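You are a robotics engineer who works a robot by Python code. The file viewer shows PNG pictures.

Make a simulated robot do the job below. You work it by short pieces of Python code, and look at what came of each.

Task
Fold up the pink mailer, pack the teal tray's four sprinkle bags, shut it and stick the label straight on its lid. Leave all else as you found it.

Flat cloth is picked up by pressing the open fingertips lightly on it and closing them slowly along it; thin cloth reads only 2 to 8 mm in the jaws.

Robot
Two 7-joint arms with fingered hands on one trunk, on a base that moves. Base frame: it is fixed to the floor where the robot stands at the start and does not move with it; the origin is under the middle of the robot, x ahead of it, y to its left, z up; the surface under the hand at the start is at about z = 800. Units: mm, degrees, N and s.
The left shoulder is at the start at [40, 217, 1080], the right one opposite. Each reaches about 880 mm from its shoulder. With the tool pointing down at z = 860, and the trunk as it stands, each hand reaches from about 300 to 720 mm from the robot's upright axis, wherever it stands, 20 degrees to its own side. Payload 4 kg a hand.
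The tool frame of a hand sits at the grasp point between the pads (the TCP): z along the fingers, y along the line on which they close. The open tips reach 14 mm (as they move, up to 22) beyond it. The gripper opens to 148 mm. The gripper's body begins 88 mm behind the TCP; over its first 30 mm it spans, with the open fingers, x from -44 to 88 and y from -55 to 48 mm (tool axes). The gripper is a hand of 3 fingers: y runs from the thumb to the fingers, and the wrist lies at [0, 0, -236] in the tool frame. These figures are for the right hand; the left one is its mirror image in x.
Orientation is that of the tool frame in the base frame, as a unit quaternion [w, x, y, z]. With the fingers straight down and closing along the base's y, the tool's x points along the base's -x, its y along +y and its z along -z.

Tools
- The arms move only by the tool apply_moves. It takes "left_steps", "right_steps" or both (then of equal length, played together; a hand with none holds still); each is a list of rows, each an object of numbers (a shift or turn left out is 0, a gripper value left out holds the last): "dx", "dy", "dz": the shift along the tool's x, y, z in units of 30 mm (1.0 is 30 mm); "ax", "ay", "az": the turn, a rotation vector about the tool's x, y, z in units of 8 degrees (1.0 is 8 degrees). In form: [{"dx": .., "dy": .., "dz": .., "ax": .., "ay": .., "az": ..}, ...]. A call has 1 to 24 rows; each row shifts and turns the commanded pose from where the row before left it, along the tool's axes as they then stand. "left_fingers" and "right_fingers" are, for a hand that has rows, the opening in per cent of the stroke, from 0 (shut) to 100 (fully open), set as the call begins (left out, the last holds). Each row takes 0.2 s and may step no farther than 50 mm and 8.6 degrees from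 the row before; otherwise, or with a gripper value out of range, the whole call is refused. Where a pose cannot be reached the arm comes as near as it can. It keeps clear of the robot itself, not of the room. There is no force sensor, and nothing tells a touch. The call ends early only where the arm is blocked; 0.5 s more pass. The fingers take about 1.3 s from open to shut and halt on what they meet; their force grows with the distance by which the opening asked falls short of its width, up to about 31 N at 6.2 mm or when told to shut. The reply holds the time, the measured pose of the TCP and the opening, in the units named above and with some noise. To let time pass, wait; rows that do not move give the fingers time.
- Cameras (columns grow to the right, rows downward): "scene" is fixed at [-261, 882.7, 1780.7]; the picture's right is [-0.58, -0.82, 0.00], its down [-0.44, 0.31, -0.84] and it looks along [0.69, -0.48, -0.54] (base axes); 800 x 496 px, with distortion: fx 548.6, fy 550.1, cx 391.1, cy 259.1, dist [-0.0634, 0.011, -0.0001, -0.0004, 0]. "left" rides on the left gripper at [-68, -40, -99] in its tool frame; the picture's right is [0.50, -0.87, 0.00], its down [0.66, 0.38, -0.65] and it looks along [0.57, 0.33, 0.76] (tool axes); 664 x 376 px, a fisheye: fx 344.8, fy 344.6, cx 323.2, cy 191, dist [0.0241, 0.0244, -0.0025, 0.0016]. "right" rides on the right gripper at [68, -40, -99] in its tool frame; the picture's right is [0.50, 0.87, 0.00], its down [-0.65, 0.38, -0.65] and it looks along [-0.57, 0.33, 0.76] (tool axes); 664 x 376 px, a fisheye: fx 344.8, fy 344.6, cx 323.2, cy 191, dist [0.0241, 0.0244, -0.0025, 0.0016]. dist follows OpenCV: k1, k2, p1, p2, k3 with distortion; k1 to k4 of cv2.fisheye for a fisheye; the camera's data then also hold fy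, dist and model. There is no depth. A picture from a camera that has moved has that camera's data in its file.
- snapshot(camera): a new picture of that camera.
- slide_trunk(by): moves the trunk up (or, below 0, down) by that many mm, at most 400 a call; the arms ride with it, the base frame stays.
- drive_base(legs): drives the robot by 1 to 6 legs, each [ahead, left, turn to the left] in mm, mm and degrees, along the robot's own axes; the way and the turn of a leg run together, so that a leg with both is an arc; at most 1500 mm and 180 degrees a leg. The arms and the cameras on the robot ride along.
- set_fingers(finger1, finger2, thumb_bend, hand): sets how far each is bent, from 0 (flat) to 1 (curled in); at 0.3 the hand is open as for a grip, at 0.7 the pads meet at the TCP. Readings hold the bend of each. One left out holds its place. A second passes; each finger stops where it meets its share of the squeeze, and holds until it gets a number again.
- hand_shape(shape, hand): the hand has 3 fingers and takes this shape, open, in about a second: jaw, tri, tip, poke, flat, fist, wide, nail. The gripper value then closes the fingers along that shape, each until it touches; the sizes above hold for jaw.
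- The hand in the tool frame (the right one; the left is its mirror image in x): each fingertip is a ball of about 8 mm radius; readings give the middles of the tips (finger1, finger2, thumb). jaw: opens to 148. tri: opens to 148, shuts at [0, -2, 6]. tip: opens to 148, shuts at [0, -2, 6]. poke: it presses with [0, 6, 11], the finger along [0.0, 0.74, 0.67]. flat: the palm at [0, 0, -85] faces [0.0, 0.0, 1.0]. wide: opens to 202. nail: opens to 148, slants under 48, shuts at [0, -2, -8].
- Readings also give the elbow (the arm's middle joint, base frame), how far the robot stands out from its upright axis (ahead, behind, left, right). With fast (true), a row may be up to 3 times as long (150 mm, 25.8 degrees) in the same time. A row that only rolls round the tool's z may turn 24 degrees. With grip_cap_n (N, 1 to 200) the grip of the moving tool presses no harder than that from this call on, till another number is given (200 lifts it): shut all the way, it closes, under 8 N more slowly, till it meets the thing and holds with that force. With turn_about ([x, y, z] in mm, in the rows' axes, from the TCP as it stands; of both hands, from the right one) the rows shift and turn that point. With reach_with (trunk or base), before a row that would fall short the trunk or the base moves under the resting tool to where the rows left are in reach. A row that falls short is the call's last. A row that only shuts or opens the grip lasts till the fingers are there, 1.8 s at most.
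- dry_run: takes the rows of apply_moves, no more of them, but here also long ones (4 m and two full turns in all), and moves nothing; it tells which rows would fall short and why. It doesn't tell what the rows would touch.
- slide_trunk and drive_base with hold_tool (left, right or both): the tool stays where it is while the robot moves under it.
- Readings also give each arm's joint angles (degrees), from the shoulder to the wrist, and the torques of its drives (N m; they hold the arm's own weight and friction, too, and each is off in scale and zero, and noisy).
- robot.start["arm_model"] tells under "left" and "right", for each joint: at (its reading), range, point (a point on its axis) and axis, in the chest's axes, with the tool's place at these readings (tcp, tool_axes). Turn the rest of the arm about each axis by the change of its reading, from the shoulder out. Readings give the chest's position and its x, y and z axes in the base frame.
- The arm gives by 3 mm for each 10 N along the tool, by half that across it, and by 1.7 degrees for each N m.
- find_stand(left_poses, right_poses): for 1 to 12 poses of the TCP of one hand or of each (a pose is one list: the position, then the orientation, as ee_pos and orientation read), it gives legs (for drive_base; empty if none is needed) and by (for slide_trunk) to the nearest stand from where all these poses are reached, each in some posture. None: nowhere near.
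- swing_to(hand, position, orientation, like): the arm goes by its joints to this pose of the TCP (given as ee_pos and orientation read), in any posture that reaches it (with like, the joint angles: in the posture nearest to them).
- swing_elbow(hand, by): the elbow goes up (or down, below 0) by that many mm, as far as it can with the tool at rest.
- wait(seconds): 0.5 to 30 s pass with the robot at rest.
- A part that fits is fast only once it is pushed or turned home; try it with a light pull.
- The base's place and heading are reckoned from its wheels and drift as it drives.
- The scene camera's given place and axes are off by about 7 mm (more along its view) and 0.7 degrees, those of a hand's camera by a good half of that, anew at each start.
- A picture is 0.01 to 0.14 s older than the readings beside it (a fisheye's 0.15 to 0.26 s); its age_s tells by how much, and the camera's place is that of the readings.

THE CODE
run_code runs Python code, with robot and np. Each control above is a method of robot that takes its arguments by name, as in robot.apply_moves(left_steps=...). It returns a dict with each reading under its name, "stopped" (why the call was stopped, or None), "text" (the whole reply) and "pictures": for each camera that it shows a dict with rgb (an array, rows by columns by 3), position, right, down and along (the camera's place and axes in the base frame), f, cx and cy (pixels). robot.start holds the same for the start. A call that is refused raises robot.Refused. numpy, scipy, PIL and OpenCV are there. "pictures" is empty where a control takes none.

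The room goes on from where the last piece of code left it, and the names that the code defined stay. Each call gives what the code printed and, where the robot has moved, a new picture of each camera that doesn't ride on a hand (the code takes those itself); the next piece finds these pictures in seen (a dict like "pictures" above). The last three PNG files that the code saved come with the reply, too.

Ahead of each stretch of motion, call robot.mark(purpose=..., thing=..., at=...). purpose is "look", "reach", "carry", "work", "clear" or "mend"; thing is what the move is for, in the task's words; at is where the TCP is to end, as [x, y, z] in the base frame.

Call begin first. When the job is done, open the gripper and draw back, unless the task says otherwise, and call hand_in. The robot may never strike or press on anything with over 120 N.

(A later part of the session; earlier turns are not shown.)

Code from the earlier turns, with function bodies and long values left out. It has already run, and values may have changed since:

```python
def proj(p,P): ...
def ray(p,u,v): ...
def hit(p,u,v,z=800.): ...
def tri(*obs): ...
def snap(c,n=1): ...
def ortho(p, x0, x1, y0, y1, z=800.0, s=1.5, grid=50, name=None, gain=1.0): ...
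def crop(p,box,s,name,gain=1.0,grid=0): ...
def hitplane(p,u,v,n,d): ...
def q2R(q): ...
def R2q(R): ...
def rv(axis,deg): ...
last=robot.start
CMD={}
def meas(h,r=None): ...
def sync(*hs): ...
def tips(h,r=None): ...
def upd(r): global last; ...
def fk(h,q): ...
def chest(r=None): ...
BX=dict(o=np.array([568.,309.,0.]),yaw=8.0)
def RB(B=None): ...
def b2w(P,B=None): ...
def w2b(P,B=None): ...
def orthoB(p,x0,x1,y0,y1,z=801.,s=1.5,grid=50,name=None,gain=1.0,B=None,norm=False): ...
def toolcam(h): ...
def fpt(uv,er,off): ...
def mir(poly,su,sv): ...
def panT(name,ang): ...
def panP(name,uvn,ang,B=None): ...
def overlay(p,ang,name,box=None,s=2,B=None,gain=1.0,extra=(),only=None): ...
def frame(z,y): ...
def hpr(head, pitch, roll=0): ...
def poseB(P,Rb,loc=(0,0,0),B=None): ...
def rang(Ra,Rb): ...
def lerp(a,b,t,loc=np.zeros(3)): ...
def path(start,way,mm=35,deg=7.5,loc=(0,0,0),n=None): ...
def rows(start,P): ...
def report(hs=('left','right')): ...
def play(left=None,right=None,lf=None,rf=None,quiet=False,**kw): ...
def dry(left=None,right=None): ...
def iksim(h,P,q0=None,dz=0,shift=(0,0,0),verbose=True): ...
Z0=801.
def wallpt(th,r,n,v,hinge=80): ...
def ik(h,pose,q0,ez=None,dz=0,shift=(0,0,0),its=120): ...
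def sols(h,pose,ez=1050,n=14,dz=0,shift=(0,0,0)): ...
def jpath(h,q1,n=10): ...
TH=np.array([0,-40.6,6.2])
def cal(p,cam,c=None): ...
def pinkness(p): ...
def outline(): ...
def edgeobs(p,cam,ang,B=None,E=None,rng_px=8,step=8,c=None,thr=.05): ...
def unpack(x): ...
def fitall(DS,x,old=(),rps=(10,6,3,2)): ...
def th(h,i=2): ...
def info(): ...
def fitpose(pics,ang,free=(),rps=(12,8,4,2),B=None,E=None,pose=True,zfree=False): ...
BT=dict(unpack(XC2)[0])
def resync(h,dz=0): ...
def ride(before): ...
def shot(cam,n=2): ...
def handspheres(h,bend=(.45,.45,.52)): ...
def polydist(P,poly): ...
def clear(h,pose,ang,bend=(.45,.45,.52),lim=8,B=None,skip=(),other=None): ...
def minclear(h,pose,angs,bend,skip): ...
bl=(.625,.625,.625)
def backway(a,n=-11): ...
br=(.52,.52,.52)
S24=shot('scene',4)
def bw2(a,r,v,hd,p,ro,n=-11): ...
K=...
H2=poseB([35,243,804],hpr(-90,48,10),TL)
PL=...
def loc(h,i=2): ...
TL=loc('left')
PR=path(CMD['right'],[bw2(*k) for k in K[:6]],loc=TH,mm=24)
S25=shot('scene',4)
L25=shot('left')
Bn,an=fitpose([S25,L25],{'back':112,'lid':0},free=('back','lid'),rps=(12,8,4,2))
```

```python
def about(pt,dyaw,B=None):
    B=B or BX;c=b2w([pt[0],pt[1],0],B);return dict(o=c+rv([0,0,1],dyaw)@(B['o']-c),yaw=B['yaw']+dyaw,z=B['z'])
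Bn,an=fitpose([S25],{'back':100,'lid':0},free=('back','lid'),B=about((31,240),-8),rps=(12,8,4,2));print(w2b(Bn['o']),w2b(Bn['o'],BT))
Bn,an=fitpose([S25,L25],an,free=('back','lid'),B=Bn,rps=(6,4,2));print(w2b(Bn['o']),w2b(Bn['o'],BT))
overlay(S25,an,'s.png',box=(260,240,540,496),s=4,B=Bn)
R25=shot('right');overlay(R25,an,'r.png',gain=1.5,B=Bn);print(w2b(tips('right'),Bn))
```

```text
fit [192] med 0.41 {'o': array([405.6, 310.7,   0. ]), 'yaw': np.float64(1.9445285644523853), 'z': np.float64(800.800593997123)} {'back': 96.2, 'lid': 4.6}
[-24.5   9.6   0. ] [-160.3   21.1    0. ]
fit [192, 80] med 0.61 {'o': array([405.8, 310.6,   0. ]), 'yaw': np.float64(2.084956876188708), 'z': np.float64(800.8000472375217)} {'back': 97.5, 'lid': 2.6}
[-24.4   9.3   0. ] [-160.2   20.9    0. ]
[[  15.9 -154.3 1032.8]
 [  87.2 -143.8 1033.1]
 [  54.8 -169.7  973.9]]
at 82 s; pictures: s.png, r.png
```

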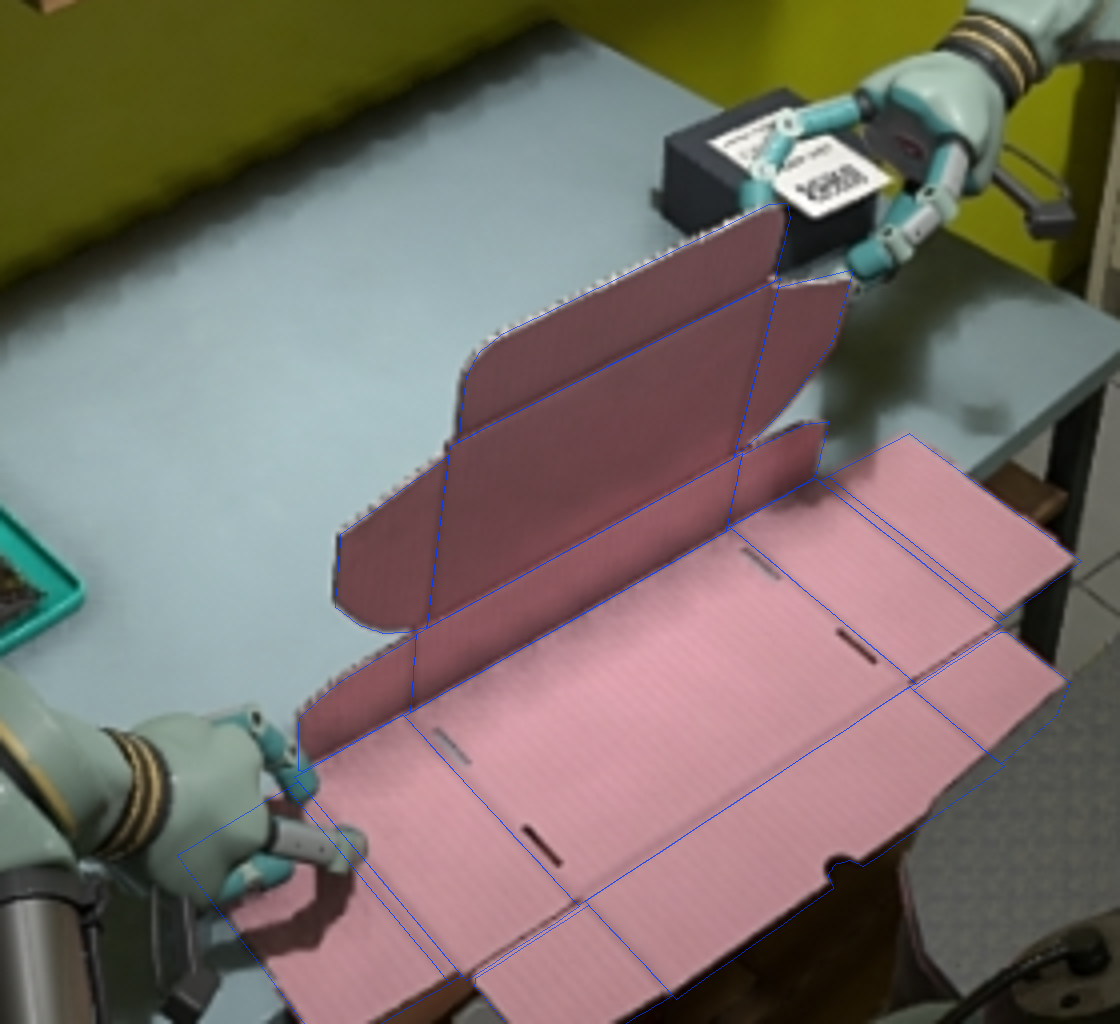

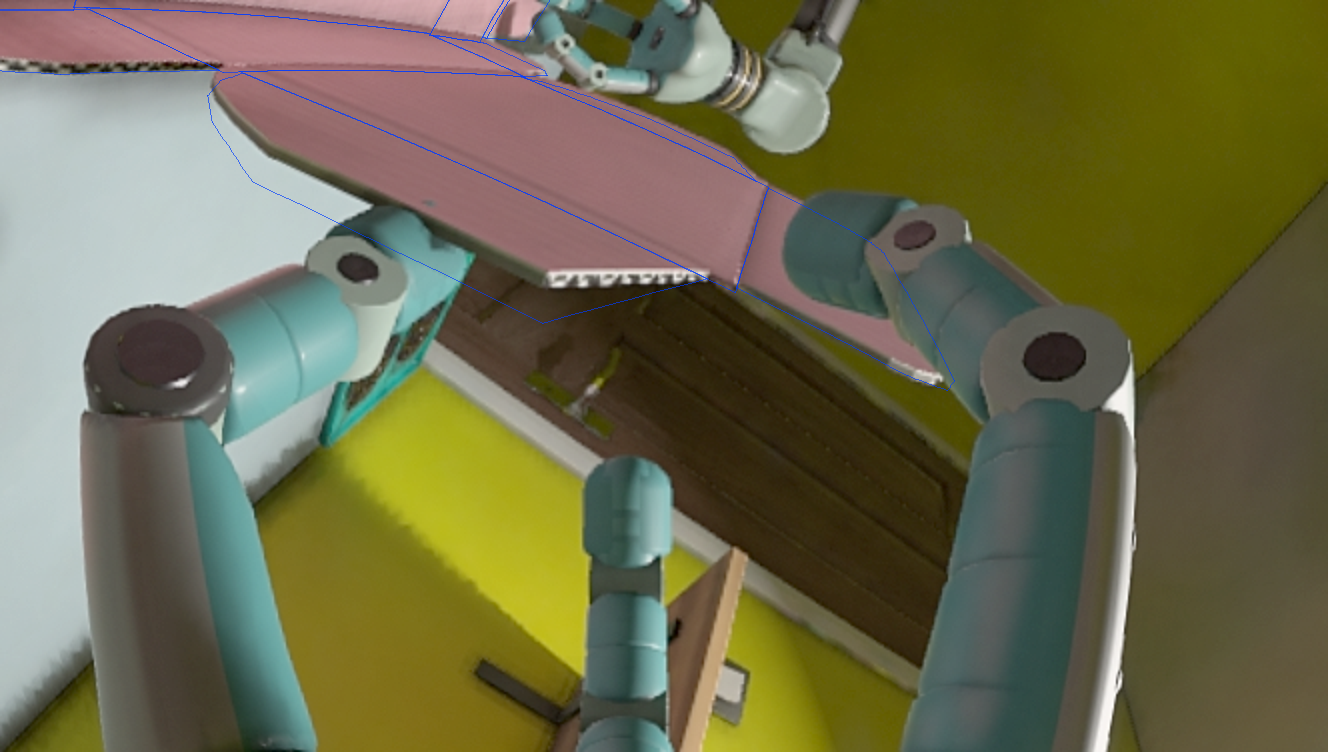

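```python
BOLD=dict(BX);BX.update(Bn)
def fw(a,r,v,hd,p,ro=0,n=-11,B=None):
    t=np.radians(a);return poseB([-80-r*np.cos(t)+n*np.sin(t),v,Z0+r*np.sin(t)+n*np.cos(t)],hpr(hd,p,ro),TH,B)
Bt=dict(o=b2w([-125,15,0],BT),yaw=BT['yaw'],z=800.8)
for dz in (0,120):
  for hd,ro in ((90,0),(80,-20),(70,-30),(80,-40)):
    out=[]
    for P in (fw(0,80,-95,hd,30,ro,B=BX),fw(0,62,-95,hd,25,ro,B=Bt),fw(90,62,-95,hd,25,ro,B=Bt),fw(170,62,-95,hd,40,ro,B=Bt)):
        q,e,el=ik('right',P,last['right_joint angles'],1050+dz,dz=dz,its=60);out.append((q.round().astype(int).tolist(),round(e)))
    print(dz,hd,ro,out)
```

```text
0 90 0 [([52, 58, -81, 143, -131, 38, 171], 30), ([82, 58, -113, 127, -46, 19, 98], 0), ([83, 58, -97, 122, -55, 34, 110], 0), ([85, 46, -95, 107, -75, 48, 121], 0)]
0 80 -20 [([39, 58, -74, 143, -157, 49, 168], 124), ([72, 62, -105, 136, -111, 13, 145], 0), ([83, 61, -99, 132, -82, 21, 126], 0), ([84, 49, -96, 117, -92, 40, 128], 0)]
0 70 -30 [([19, 53, -59, 143, -163, 67, 160], 201), ([43, 62, -75, 143, -147, 30, 159], 3), ([67, 62, -82, 140, -128, 31, 157], 0), ([81, 50, -94, 124, -116, 40, 146], 0)]
0 80 -40 [([40, 60, -79, 143, -163, 47, 152], 140), ([71, 63, -107, 138, -121, 12, 133], 0), ([82, 62, -100, 134, -87, 20, 110], 0), ([84, 50, -98, 119, -94, 38, 110], 0)]
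120 90 0 [([75, 46, -134, 130, -41, -18, 100], 0), ([74, 49, -125, 112, 6, 19, 35], 0), ([82, 51, -118, 112, -20, 24, 67], 0), ([84, 39, -118, 98, -48, 29, 97], 0)]
120 80 -20 [([71, 44, -137, 135, -32, -38, 81], 0), ([57, 56, -108, 120, -30, 4, 54], 0), ([76, 55, -114, 122, -36, 7, 72], 0), ([84, 42, -120, 108, -74, 15, 115], 0)]
120 70 -30 [([-4, 44, -47, 139, -163, 47, 134], 7), ([71, 49, -134, 126, -56, -29, 93], 0), ([80, 53, -125, 129, -37, -16, 78], 0), ([73, 46, -106, 115, -127, 24, 153], 0)]
120 80 -40 [([20, 54, -75, 136, -162, 32, 139], 0), ([54, 56, -107, 121, -37, 3, 40], 0), ([74, 56, -114, 123, -41, 5, 56], 0), ([84, 43, -121, 110, -81, 13, 101], 0)]
at 82 s; pictures: none, as the robot has not moved
```

```python
resync('right')
robot.mark(purpose='mend',thing='pink mailer',at=[float(x) for x in poseB([78,-95,812],hpr(90,40),TH,BOLD)[0]])
W=[bw2(92,182,-160,90,18,0),bw2(75,182,-160,86,18,0),bw2(58,182,-160,80,18,0),bw2(46,182,-160,76,18,0),bw2(40,182,-162,76,18,0)]
PR=path(CMD['right'],W,loc=TH,mm=30);o=iksim('right',PR)
print([clear('right',P,{'back':a},br,lim=3,skip=('thT','th2')) for P,a in zip(W,(92,75,58,46,45))])
if max(x[1] for x in o)<1:
    play(None,PR);info()
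    S26=shot('scene',4);Bn,an=fitpose([S26],{'back':45,'lid':0},free=('back','lid'),rps=(16,12,8,4,2));print(w2b(Bn['o']),w2b(Bn['o'],BT))
    overlay(S26,an,'s.png',box=(260,240,540,496),s=4,B=Bn)
```

```text
right [ 87.  57. -82.  96. -46.  61.  96.] e 0.0 elb [-133. -551. 1070.] wr [  85. -379. 1096.]
right [ 86.  55. -82.  92. -47.  60.  97.] e 0.0 elb [-124. -543. 1067.] wr [ 100. -377. 1093.]
right [ 86.  52. -81.  86. -48.  61.  96.] e 0.0 elb [-113. -530. 1063.] wr [ 120. -377. 1088.]
right [ 84.  50. -80.  82. -48.  59.  96.] e 0.0 elb [-104. -520. 1056.] wr [ 134. -376. 1076.]
right [ 83.  48. -80.  78. -49.  58.  96.] e 0.0 elb [ -96. -509. 1049.] wr [ 148. -374. 1063.]
right [ 81.  46. -79.  74. -49.  55.  96.] e 0.0 elb [ -90. -500. 1038.] wr [ 158. -372. 1044.]
right [ 78.  43. -78.  68. -49.  57.  92.] e 0.0 elb [ -82. -485. 1026.] wr [ 174. -373. 1023.]
right [ 78.  43. -78.  68. -49.  57.  92.] e 0.0 elb [ -82. -485. 1026.] wr [ 174. -373. 1023.]
worst 0.0
[{}, {}, {}, {}, {}]
right tcp_b [ 230.2 -152.9  950.8] err [2.1 2.6 0.7] rot 1.1 q [79.9, 43.1, -81.4, 67.6, -44.4, 57.1, 88.4] open 67.3
left thumb [ 28.1 235.6 811.3] loc [-0.1, -20.6, 5.5] tq [7.35, 5.73, 1.87, -0.21, -1.45, -0.25, -0.02] el [-264.  456.  967.]
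right thumb [ 228.6 -158.8  908.6] loc [0.1, -42.1, 6.7] tq [22.82, 1.76, 6.11, 1.0, 0.63, 0.22, 0.01] el [ -81. -486. 1033.]
fit [184] med 0.44 {'o': array([408.4, 310.6,   0. ]), 'yaw': np.float64(1.799968818266396), 'z': np.float64(800.8001376267158)} {'back': 41.7, 'lid': -1.7}
[ 2.6 -0.   0. ] [-157.5   20.5    0. ]
at 84 s; pictures: scene, s.png
```

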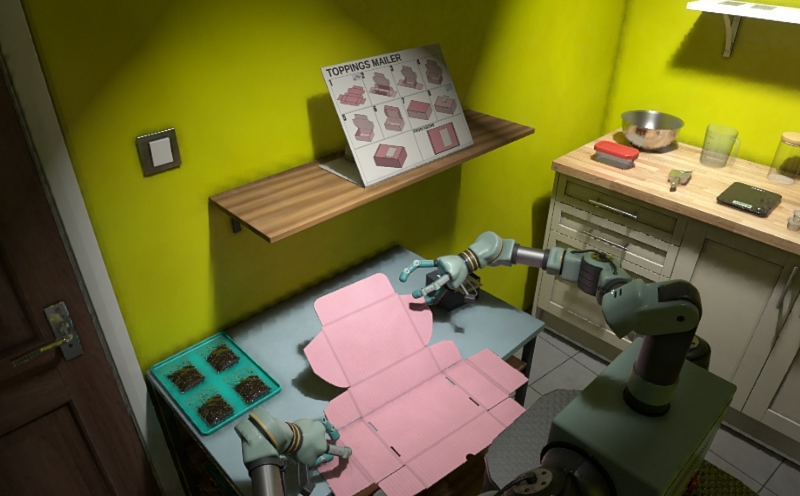

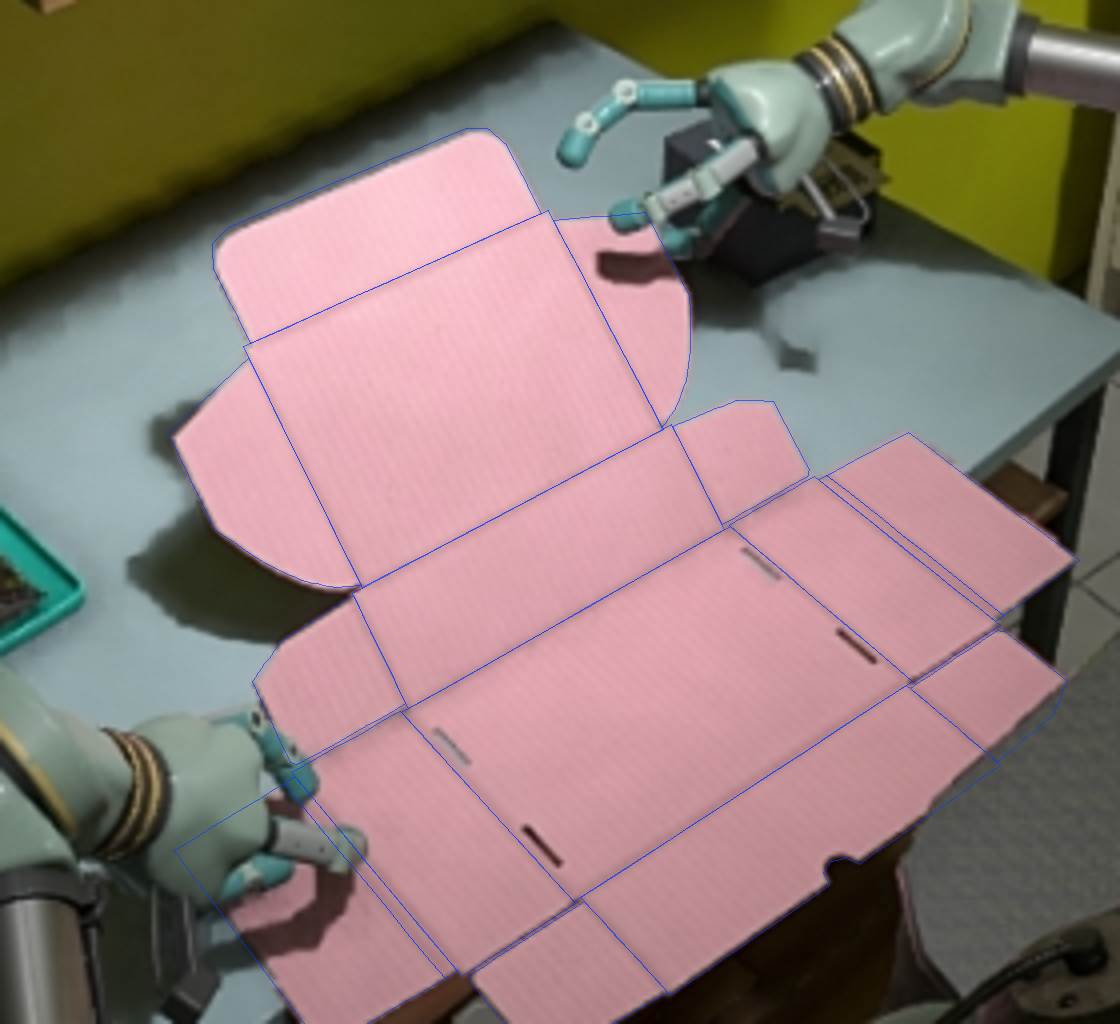

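```python
BX.update(Bn)
Bgoal=about((28,236),7.6);print(w2b(Bgoal['o'],BT),Bgoal['yaw']-BT['yaw'])
W=[bw2(38,182,-200,80,18,0),poseB([150,-205,900],hpr(86,26),TH),poseB([70,-130,865],hpr(92,38),TH),poseB([58,-100,816],hpr(94,42),TH)]
PR=path(CMD['right'],W,loc=TH,mm=32)
print([clear('right',P,{'back':a},br,lim=4) for P in PR[2:] for a in (30,41)])
play(None,PR);info()
S27=shot('scene',4);Bn,an=fitpose([S27],{'back':36,'lid':0},free=('back','lid'),rps=(16,12,8,4,2));print(w2b(Bn['o']),w2b(Bn['o'],BT))
overlay(S27,an,'s.png',box=(260,240,540,496),s=4,B=Bn)
```

```text
[-126.5   15.1    0. ] 0.6906737452475298
[{}, {}, {}, {}, {}, {}, {}, {}, {}, {}, {}, {}, {}, {}, {}, {}]
right tcp_b [ 58.4 -73.1 850.3] err [ 2.   4.4 -0. ] rot 0.7 q [88.7, 42.5, -101.9, 100.5, -68.9, 45.1, 117.5] open 67.3
left thumb [ 24.4 236.2 811. ] loc [-0.1, -20.6, 5.5] tq [7.58, 6.39, 2.2, -0.12, -1.44, -0.35, -0.01] el [-268.  457.  969.]
right thumb [ 60.1 -95.8 814.3] loc [0.1, -42.1, 6.7] tq [21.11, 0.76, 6.03, 0.93, 0.35, -0.3, 0.04] el [ -76. -480. 1069.]
fit [181] med 0.58 {'o': array([406.9, 311.4,   0. ]), 'yaw': np.float64(1.8890915992751212), 'z': np.float64(800.8002357387079)} {'back': 41.1, 'lid': 0.2}
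[-1.5  0.8  0. ] [-158.9   21.6    0. ]
at 87 s; pictures: scene, s.png
```

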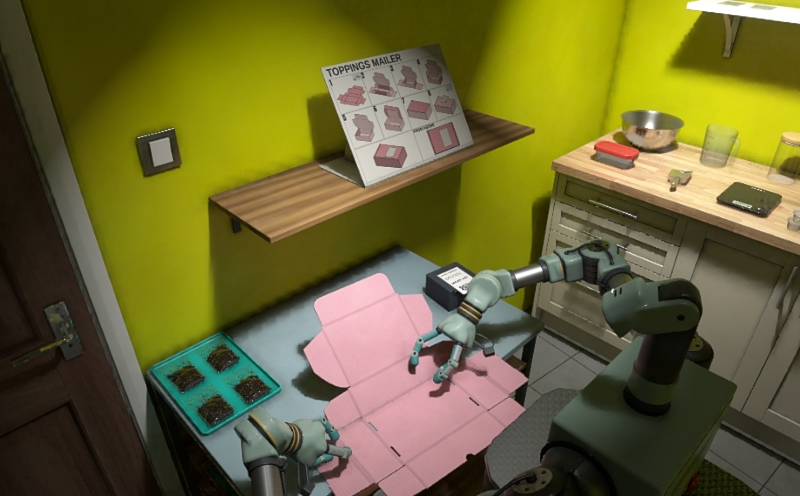

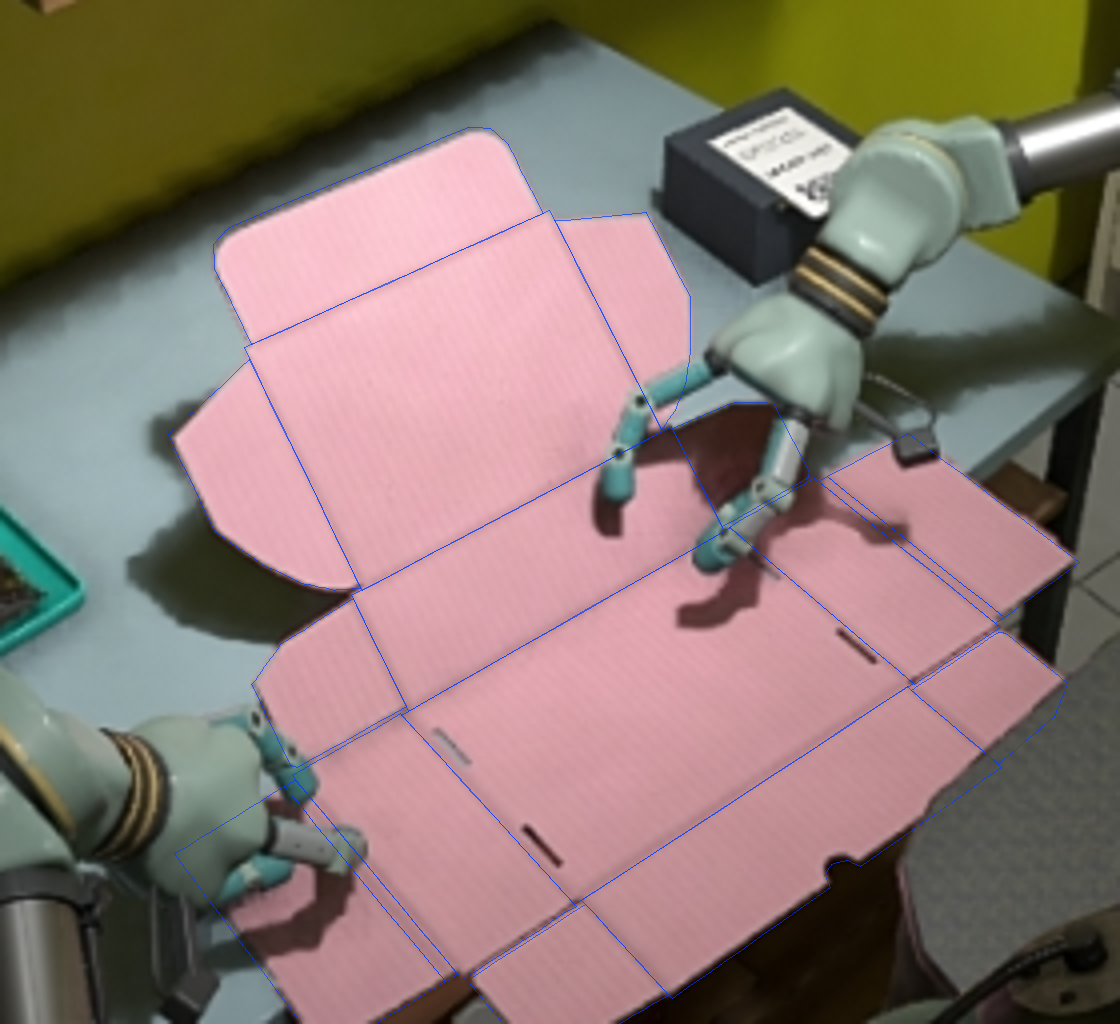

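```python
BX.update(Bn);resync('right');TR=loc('right')
PR=path(CMD['right'],[poseB([76,-96,811.5],hpr(94,42),TR),poseB([79.5,-96,811.5],hpr(90,42),TR,Bgoal)],loc=TR,mm=11)
play(None,PR);info()
S28=shot('scene',4);R28=shot('right');L28=shot('left')
Bn,an=fitpose([S28],{'back':41,'lid':0},free=('back','lid'),B=Bgoal,rps=(12,8,4,2));print(w2b(Bn['o'],BT))
Bn,an=fitpose([S28,R28,L28],an,free=('back','lid'),B=Bn,rps=(8,4,2));print(w2b(Bn['o'],BT))
overlay(S28,an,'s.png',box=(260,240,540,496),s=4,B=Bn);overlay(L28,an,'l.png',gain=1.5,B=Bn)
```

```text
right tcp_b [120.1 -64.8 847.5] err [-1.3 -0.5  0.2] rot 0.5 q [86.3, 34.6, -97.9, 80.3, -63.5, 59.3, 98.3] open 67.3
left thumb [ 26.9 235.9 810.6] loc [-0.1, -20.6, 5.5] tq [7.04, 6.42, 1.66, -0.11, -1.27, 0.29, 0.02] el [-266.  456.  969.]
right thumb [123.9 -87.3 813. ] loc [-0.7, -40.9, 5.8] tq [22.22, 1.04, 5.15, 0.07, -0.15, -0.59, 0.05] el [ -52. -433. 1059.]
fit [175] med 0.70 {'o': array([445. , 311.9,   0. ]), 'yaw': np.float64(10.380303666548048), 'z': np.float64(800.8002723043553)} {'back': 36.0, 'lid': 3.2}
[-121.2   16.2    0. ]
fit [173, 17, 100] med 0.74 {'o': array([441.5, 311.5,   0. ]), 'yaw': np.float64(11.098575239055597), 'z': np.float64(800.8005049304174)} {'back': 38.1, 'lid': 1.6}
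[-124.8   16.4    0. ]
at 89 s; pictures: scene, s.png, l.png
```

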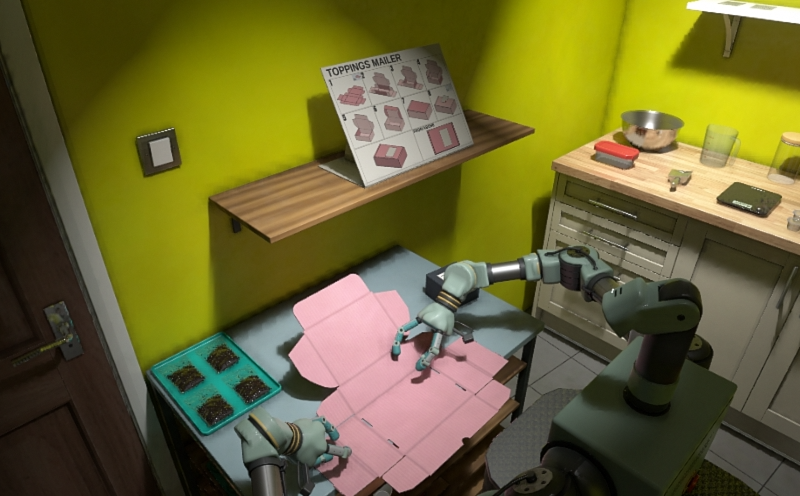

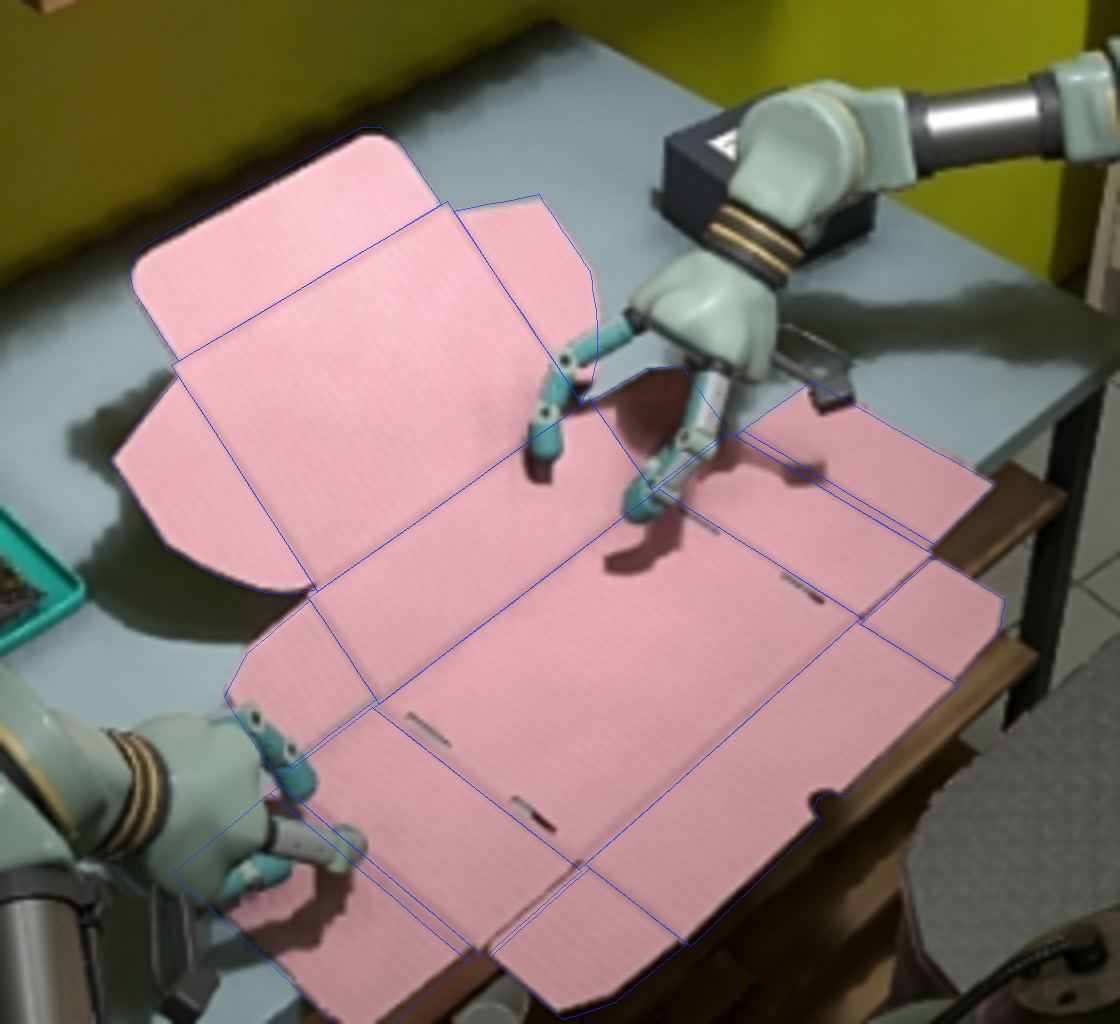

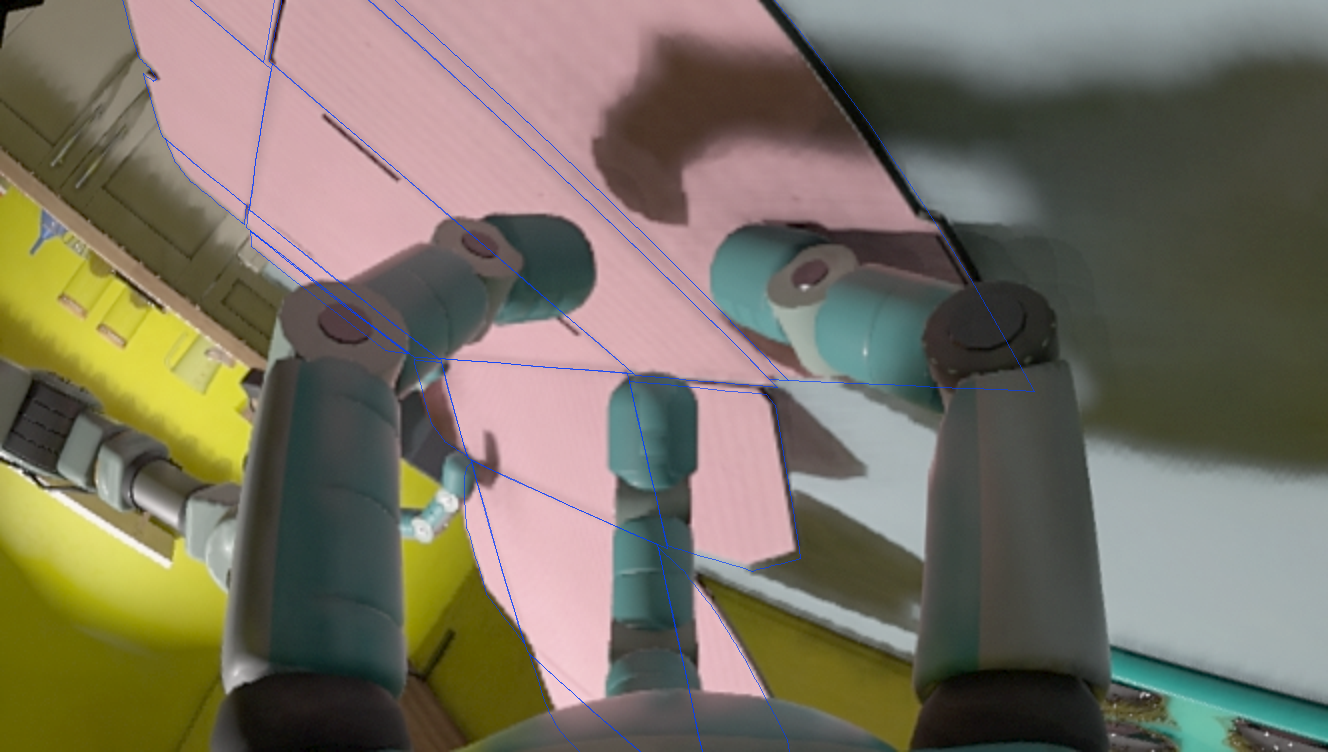

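```python
BX.update(Bn);BX['o']=BX['o']+RB()@np.array([1.,0,0])
bl=(.485,.485,.485);rl=47.5
TL2=np.array([rl*.866/2,(-rl+rl*.5)/2,6])  # midway between thumb and finger2 of the left hand
RH2=hpr(-90,42,-60)
H2=poseB([26,251,816],RH2,TL2);print(w2b(H2[0]+np.array([[-rl*.866,rl*.5,6],[rl*.866,rl*.5,6],[0,-rl,6]])@H2[1].T))
print([clear('left',poseB([26,251,809],RH2,TL2),{'back':a},bl,lim=6) for a in (41,110,140,170)])
resync('left')
PL=path(CMD['left'],[(CMD['left'][0]+[0,0,14],CMD['left'][1]),poseB([26,251,826],hpr(-90,44,-40),TL2),H2],loc=TL2,mm=20);o=iksim('left',PL)
K=[(36,152,-195,74,18,-14),(36,152,-152,74,18,-14),(48,160,-150,78,18,-14),(62,174,-150,84,18,-10),(78,184,-150,90,18,-5),(95,186,-150,92,18,0),(115,186,-150,92,20,0),(130,186,-150,92,24,0),(145,186,-150,92,28,0),(160,186,-150,92,32,0),(172,186,-150,92,34,0)]
for k in K:print(k[0],clear('right',bw2(*k),{'back':max(k[0],41)},br,lim=4,skip=('thT',)))
PR=path(CMD['right'],[poseB([76,-110,835],hpr(88,38),TH),poseB([140,-205,890],hpr(80,24,-8),TH),bw2(*K[0]),bw2(*K[1])],loc=TH,mm=30)
print([clear('right',P,{'back':41},br,lim=4) for P in PR]);o=iksim('right',PR+[bw2(*k) for k in K[2:]])
```

```text
[[ 26.  203.3 868.9]
 [ 67.1 251.  816. ]
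 [-15.1 251.  816. ]]
[{'f22~iL': 1, 'f2T~iL': -1, 'th2~iL': 1, 'thT~iL': -1, 'f22~table': 3, 'f2T~table': 2, 'th2~table': 3, 'thT~table': 2}, {'f22~iL': 1, 'f2T~iL': -1, 'th2~iL': 1, 'thT~iL': -1, 'f22~table': 3, 'f2T~table': 2, 'th2~table': 3, 'thT~table': 2}, {'f22~iL': 1, 'f2T~iL': -1, 'th2~iL': 1, 'thT~iL': -1, 'f22~table': 3, 'f2T~table': 2, 'th2~table': 3, 'thT~table': 2}, {'f22~iL': 1, 'f2T~iL': -1, 'th2~iL': 1, 'thT~iL': -1, 'f22~table': 3, 'f2T~table': 2, 'th2~table': 3, 'thT~table': 2}]
left [ 58.  57. -53.  90. -98.  94.  81.] e 0.0 elb [-222.  496.  982.] wr [  31.  382. 1017.]
left [ 59.  58. -55.  90. -96.  93.  87.] e 0.0 elb [-224.  499.  987.] wr [  29.  386. 1016.]
left [ 60.  58. -57.  90. -94.  91.  94.] e 0.0 elb [-227.  502.  991.] wr [  27.  389. 1016.]
left [ 61.  59. -58.  90. -92.  90. 101.] e 0.0 elb [-229.  505.  994.] wr [  26.  393. 1015.]
left [ 61.  60. -60.  90. -90.  89. 107.] e 0.0 elb [-232.  508.  997.] wr [  24.  397. 1014.]
left [ 61.  61. -61.  90. -88.  88. 114.] e 0.0 elb [-235.  510. 1000.] wr [  22.  401. 1013.]
left [ 62.  61. -62.  90. -87.  86. 120.] e 0.0 elb [-237.  513. 1002.] wr [  20.  405. 1011.]
left [ 62.  62. -63.  90. -85.  85. 127.] e 0.0 elb [-240.  515. 1005.] wr [  18.  409. 1010.]
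left [ 63.  62. -64.  89. -84.  84. 133.] e 0.0 elb [-239.  515. 1006.] wr [  21.  411. 1006.]
left [ 64.  62. -67.  88. -82.  83. 138.] e 0.0 elb [-237.  514. 1008.] wr [  23.  413. 1001.]
left [ 66.  62. -70.  87. -79.  82. 144.] e 0.0 elb [-235.  513. 1011.] wr [ 26. 415. 995.]
left [ 66.  62. -70.  87. -79.  82. 144.] e 0.0 elb [-235.  513. 1011.] wr [ 26. 415. 995.]
worst 0.0
36 {}
36 {'f22~wR': 1, 'f2T~wR': 0}
48 {'th1~wR': -1, 'th2~wR': 0}
62 {'th1~wR': 1, 'th2~wR': 0}
78 {'th1~wR': 2, 'th2~wR': 1}
95 {'th1~wR': 1, 'th2~wR': 0}
115 {'th1~wR': 1, 'th2~wR': 0}
130 {'th1~wR': 2, 'th2~wR': 0}
145 {'th1~wR': 3, 'th2~wR': 0}
160 {'th2~wR': 1}
172 {'th2~wR': 1}
[{}, {}, {}, {}, {}, {}, {}, {'f2T~wR': 2}, {'f22~wR': 1, 'f2T~wR': 0}]
right [ 84.  36. -92.  78. -63.  64.  95.] e 0.0 elb [-164. -426. 1049.] wr [  71. -278. 1016.]
right [ 80.  40. -81.  65. -61.  75.  78.] e 0.0 elb [-179. -443. 1032.] wr [  90. -367. 1024.]
right [ 78.  31. -74.  40. -59.  85.  58.] e 0.0 elb [-150. -396. 1019.] wr [ 129. -403. 1002.]
right [ 79.  27. -72.  42. -60.  83.  60.] e 0.0 elb [-139. -378. 1027.] wr [ 140. -361. 1025.]
right [ 83.  41. -73.  69. -57.  87.  82.] e 0.0 elb [-181. -449. 1056.] wr [  82. -367. 1101.]
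right [ 77.  59. -76. 110. -62.  64. 103.] e 0.0 elb [-271. -526. 1042.] wr [ -59. -344. 1066.]
right [ 72.  61. -81. 118. -72.  56. 108.] e 0.0 elb [-287. -532. 1022.] wr [ -97. -328. 1007.]
worst 0.0
at 89 s; pictures: none, as the robot has not moved
```

```python
K[0]=(35,152,-195,74,18,-18);K[1]=(35,152,-152,74,18,-18)
PR=path(CMD['right'],[poseB([76,-110,835],hpr(88,38),TH),poseB([140,-205,890],hpr(80,24,-8),TH),bw2(*K[0])],loc=TH,mm=30,n=11)
H2=poseB([26,251,822],RH2,TL2)
PL=path(CMD['left'],[(CMD['left'][0]+[0,0,16],CMD['left'][1]),poseB([26,251,828],hpr(-90,44,-40),TL2),H2],loc=TL2,mm=20)
robot.mark(purpose='reach',thing='pink mailer',at=[float(x) for x in bw2(*K[1])[0]])
play(PL,PR,lf=55);resync('left');resync('right');print(w2b(tips('left')))
TL2=(loc('left',1)+loc('left',2))/2
play([poseB([26,251,z],RH2,TL2) for z in (815,809,805,802)],path(CMD['right'],[bw2(*K[1])],loc=TH,n=4));info();print(w2b(tips('left')))
S29=shot('scene',4);R29=shot('right')
Bn,an=fitpose([S29],{'back':41,'lid':0},free=('back','lid'),rps=(8,4,2));print(w2b(Bn['o']))
overlay(S29,an,'s.png',box=(260,240,540,496),s=4);overlay(R29,an,'r.png',gain=1.5)
```

```text
left tcp_b [ 25.2 239.8 837.3] err [-0.8  0.2 -6.4] rot 0.8 q [49.8, 57.9, -43.7, 89.9, -95.9, 93.8, 146.1] open 80.9
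right tcp_b [ 199.7 -185.4  918.3] err [-0.7  0.4  0.5] rot 0.6 q [78.9, 29.4, -79.9, 36.2, -50.3, 83.7, 48.1] open 68.3
[[ 24.7 202.1 868.1]
 [ 67.6 251.3 816.1]
 [-17.1 251.3 814.8]]
left tcp_b [ 27.  239.4 833.9] err [ 0.7 -0.2 10. ] rot 0.9 q [50.6, 57.1, -44.7, 87.9, -96.1, 95.1, 145.3] open 80.0
right tcp_b [ 200.4 -143.1  917.6] err [-0.1 -0.4 -0.2] rot 0.6 q [78.0, 28.3, -79.1, 42.7, -49.5, 75.3, 54.4] open 68.3
left thumb [-14.7 250.3 812.7] loc [-0.4, -47.5, 6.6] tq [6.26, 5.22, 0.74, 0.01, -2.51, -1.53, -0.55] el [-237.  500.  959.]
right thumb [ 211.5 -153.   878.2] loc [-0.3, -41.7, 5.7] tq [26.33, 1.71, 4.66, 1.14, 0.93, 0.3, 0.13] el [-141. -381. 1020.]
[[ 27.2 201.8 864.8]
 [ 68.8 250.9 811.6]
 [-14.7 250.3 812.7]]
fit [162] med 0.42 {'o': array([422. , 322.4,   0. ]), 'yaw': np.float64(17.28143965093225), 'z': np.float64(800.800571129115)} {'back': 36.9, 'lid': -1.8}
[-18.   14.4   0. ]
at 95 s; pictures: scene, s.png, r.png
```

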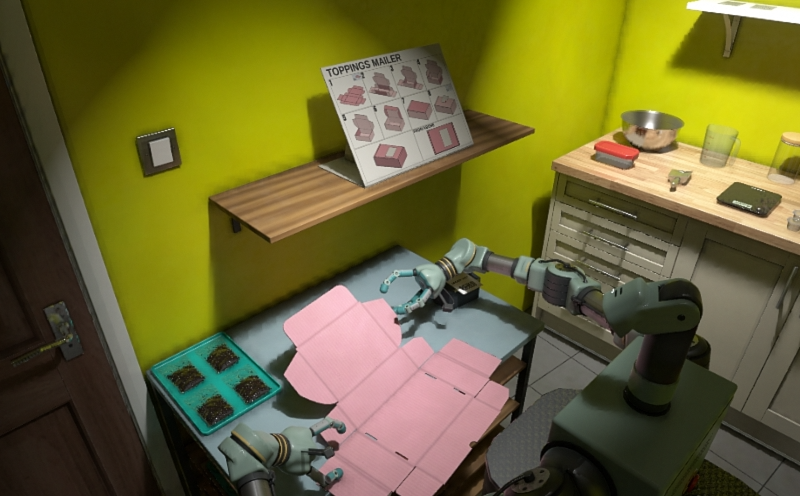

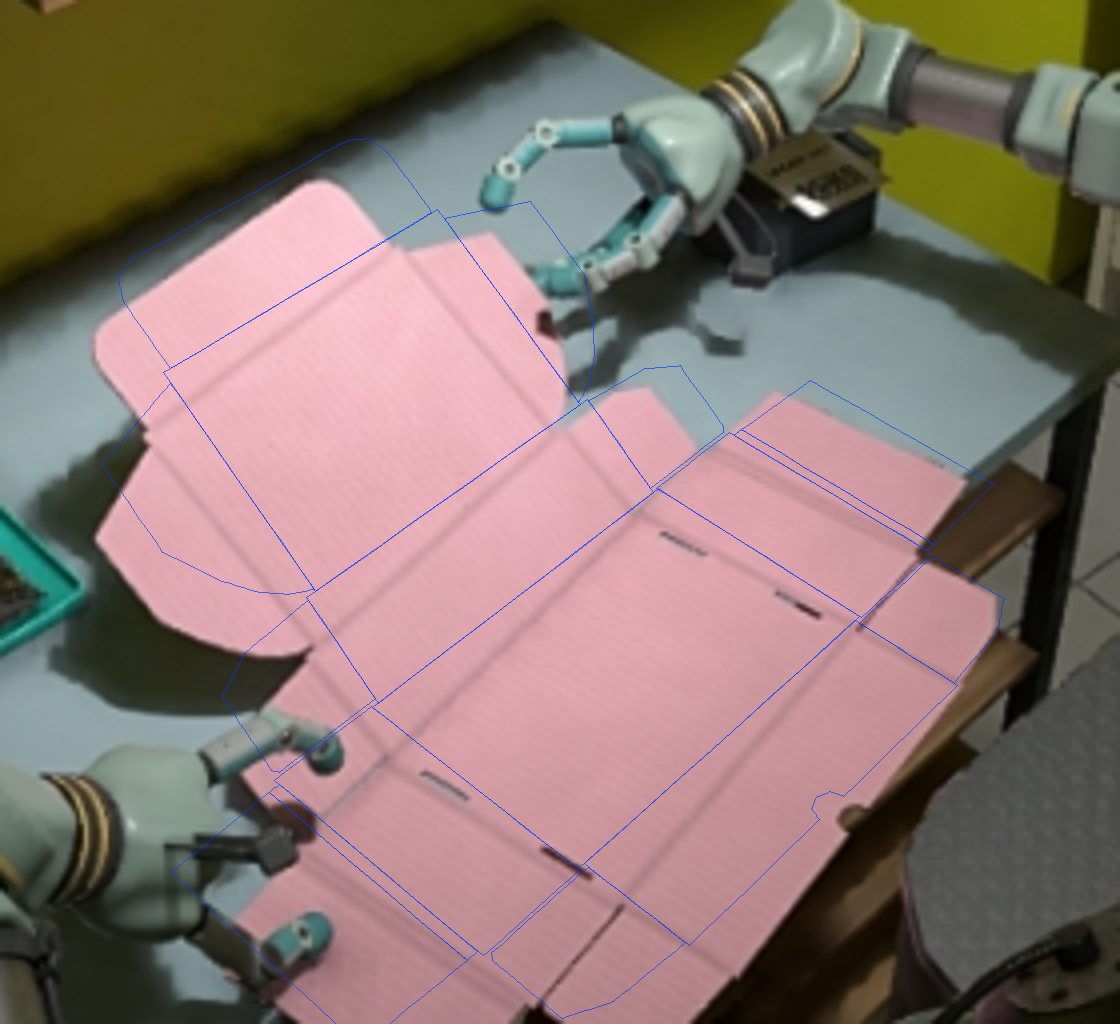

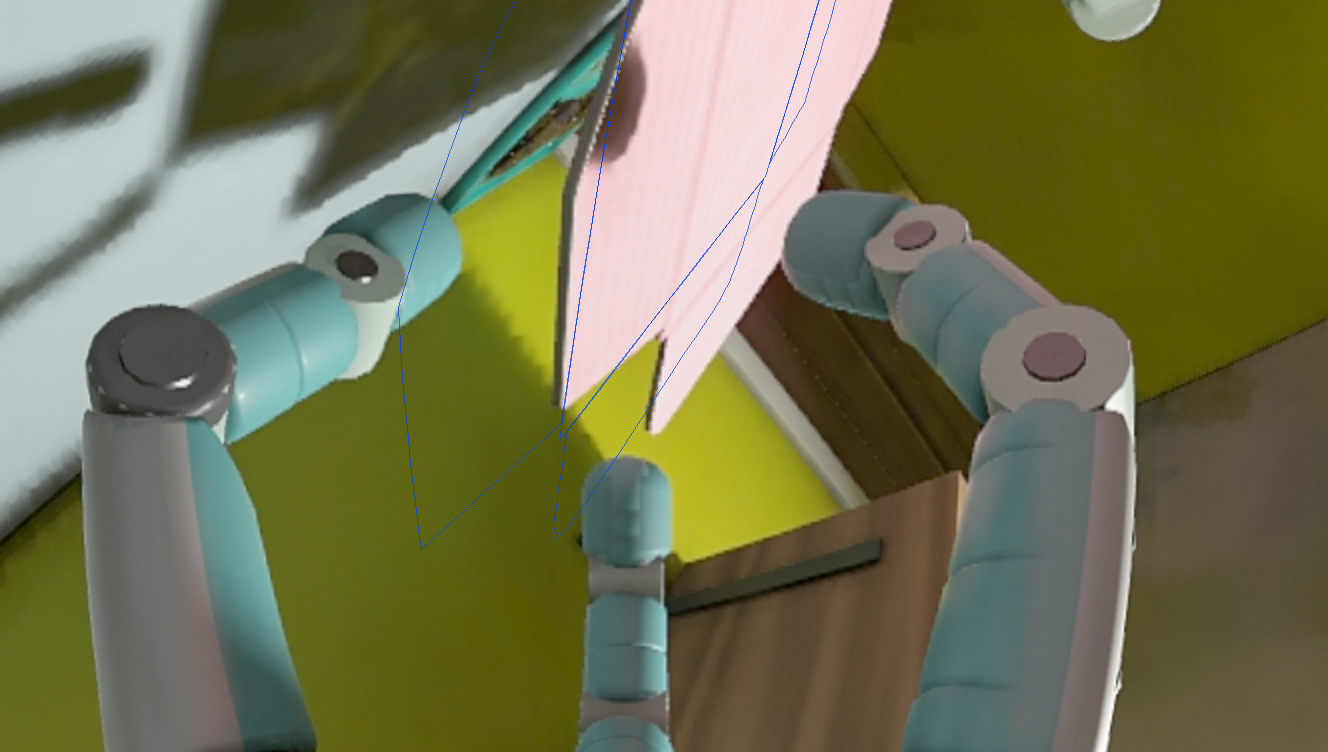

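```python
Bn,an=fitpose([S29,R29],an,free=('back','lid'),B=Bn,rps=(6,4,2));BX.update(Bn);print(w2b(BX['o'],BT),BX['yaw']-BT['yaw'])
robot.mark(purpose='mend',thing='pink mailer',at=[float(x) for x in poseB([36,105,812],hpr(-90,42,-64),TL2)[0]])
F2=loc('left',1);RH3=hpr(-92,42,-66)
PL=path(CMD['left'],[(CMD['left'][0]+[0,0,32],CMD['left'][1]),poseB([62,120,832],RH3,F2),poseB([60,108,818],RH3,F2)],loc=F2,mm=26)
print([clear('left',P,{'back':37},bl,lim=4) for P in PL])
PR=path(CMD['right'],[(CMD['right'][0]+RB()@np.array([0,-45,-8.]),CMD['right'][1])],n=4)
play(PL,PR);resync('left');resync('right');print(w2b(tips('left')))
F2=loc('left',1)
PL=path(CMD['left'],[poseB([78,108,811.5],RH3,F2),poseB([118,102,811.5],hpr(-96,42,-66),F2)],loc=F2,mm=10)
play(PL,None);print(w2b(tips('left')))
S30=shot('scene',4)
Bn,an=fitpose([S30],{'back':37,'lid':0},free=('back','lid'),B=dict(o=b2w([-118,26,0],BT),yaw=BT['yaw']+2,z=800.8),rps=(16,12,8,4,2));print(w2b(Bn['o'],BT),Bn['yaw']-BT['yaw'])
overlay(S30,an,'s.png',box=(260,240,540,496),s=4,B=Bn)
```

```text
fit [175, 21] med 0.46 {'o': array([419.9, 321.4,   0. ]), 'yaw': np.float64(18.01415112493003), 'z': np.float64(800.800726073034)} {'back': 41.3, 'lid': -6.3}
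[-144.5   29.5    0. ] 9.304856051911164
[{}, {}, {}, {}, {}, {}, {}]
left tcp_b [ 21.9  93.9 842.8] err [ 1.8 -1.2 -0.2] rot 0.5 q [34.1, 33.1, -16.0, 111.7, -133.5, 113.5, 172.7] open 80.8
right tcp_b [ 202.4 -229.1  908.7] err [ 2.2 -2.  -1.1] rot 0.5 q [79.3, 24.1, -80.8, 24.0, -51.8, 91.4, 41.2] open 68.3
[[ 25.6  56.8 875.4]
 [ 62.  106.8 818.2]
 [-22.1 104.6 822.4]]
left tcp_b [ 77.1  93.1 837.1] err [-0.2  1.1  0.6] rot 0.8 q [42.2, 32.1, -21.5, 95.3, -130.9, 112.9, 161.1] open 80.7
[[ 78.3  55.7 869.6]
 [117.  103.6 813.2]
 [ 34.  106.6 816.6]]
fit [154] med 0.44 {'o': array([437.8, 339.8,   0. ]), 'yaw': np.float64(9.417947825365465), 'z': np.float64(800.8001581994297)} {'back': 36.9, 'lid': -1.3}
[-124.1   45.     0. ] 0.7086527523465982
at 99 s; pictures: scene, s.png
```

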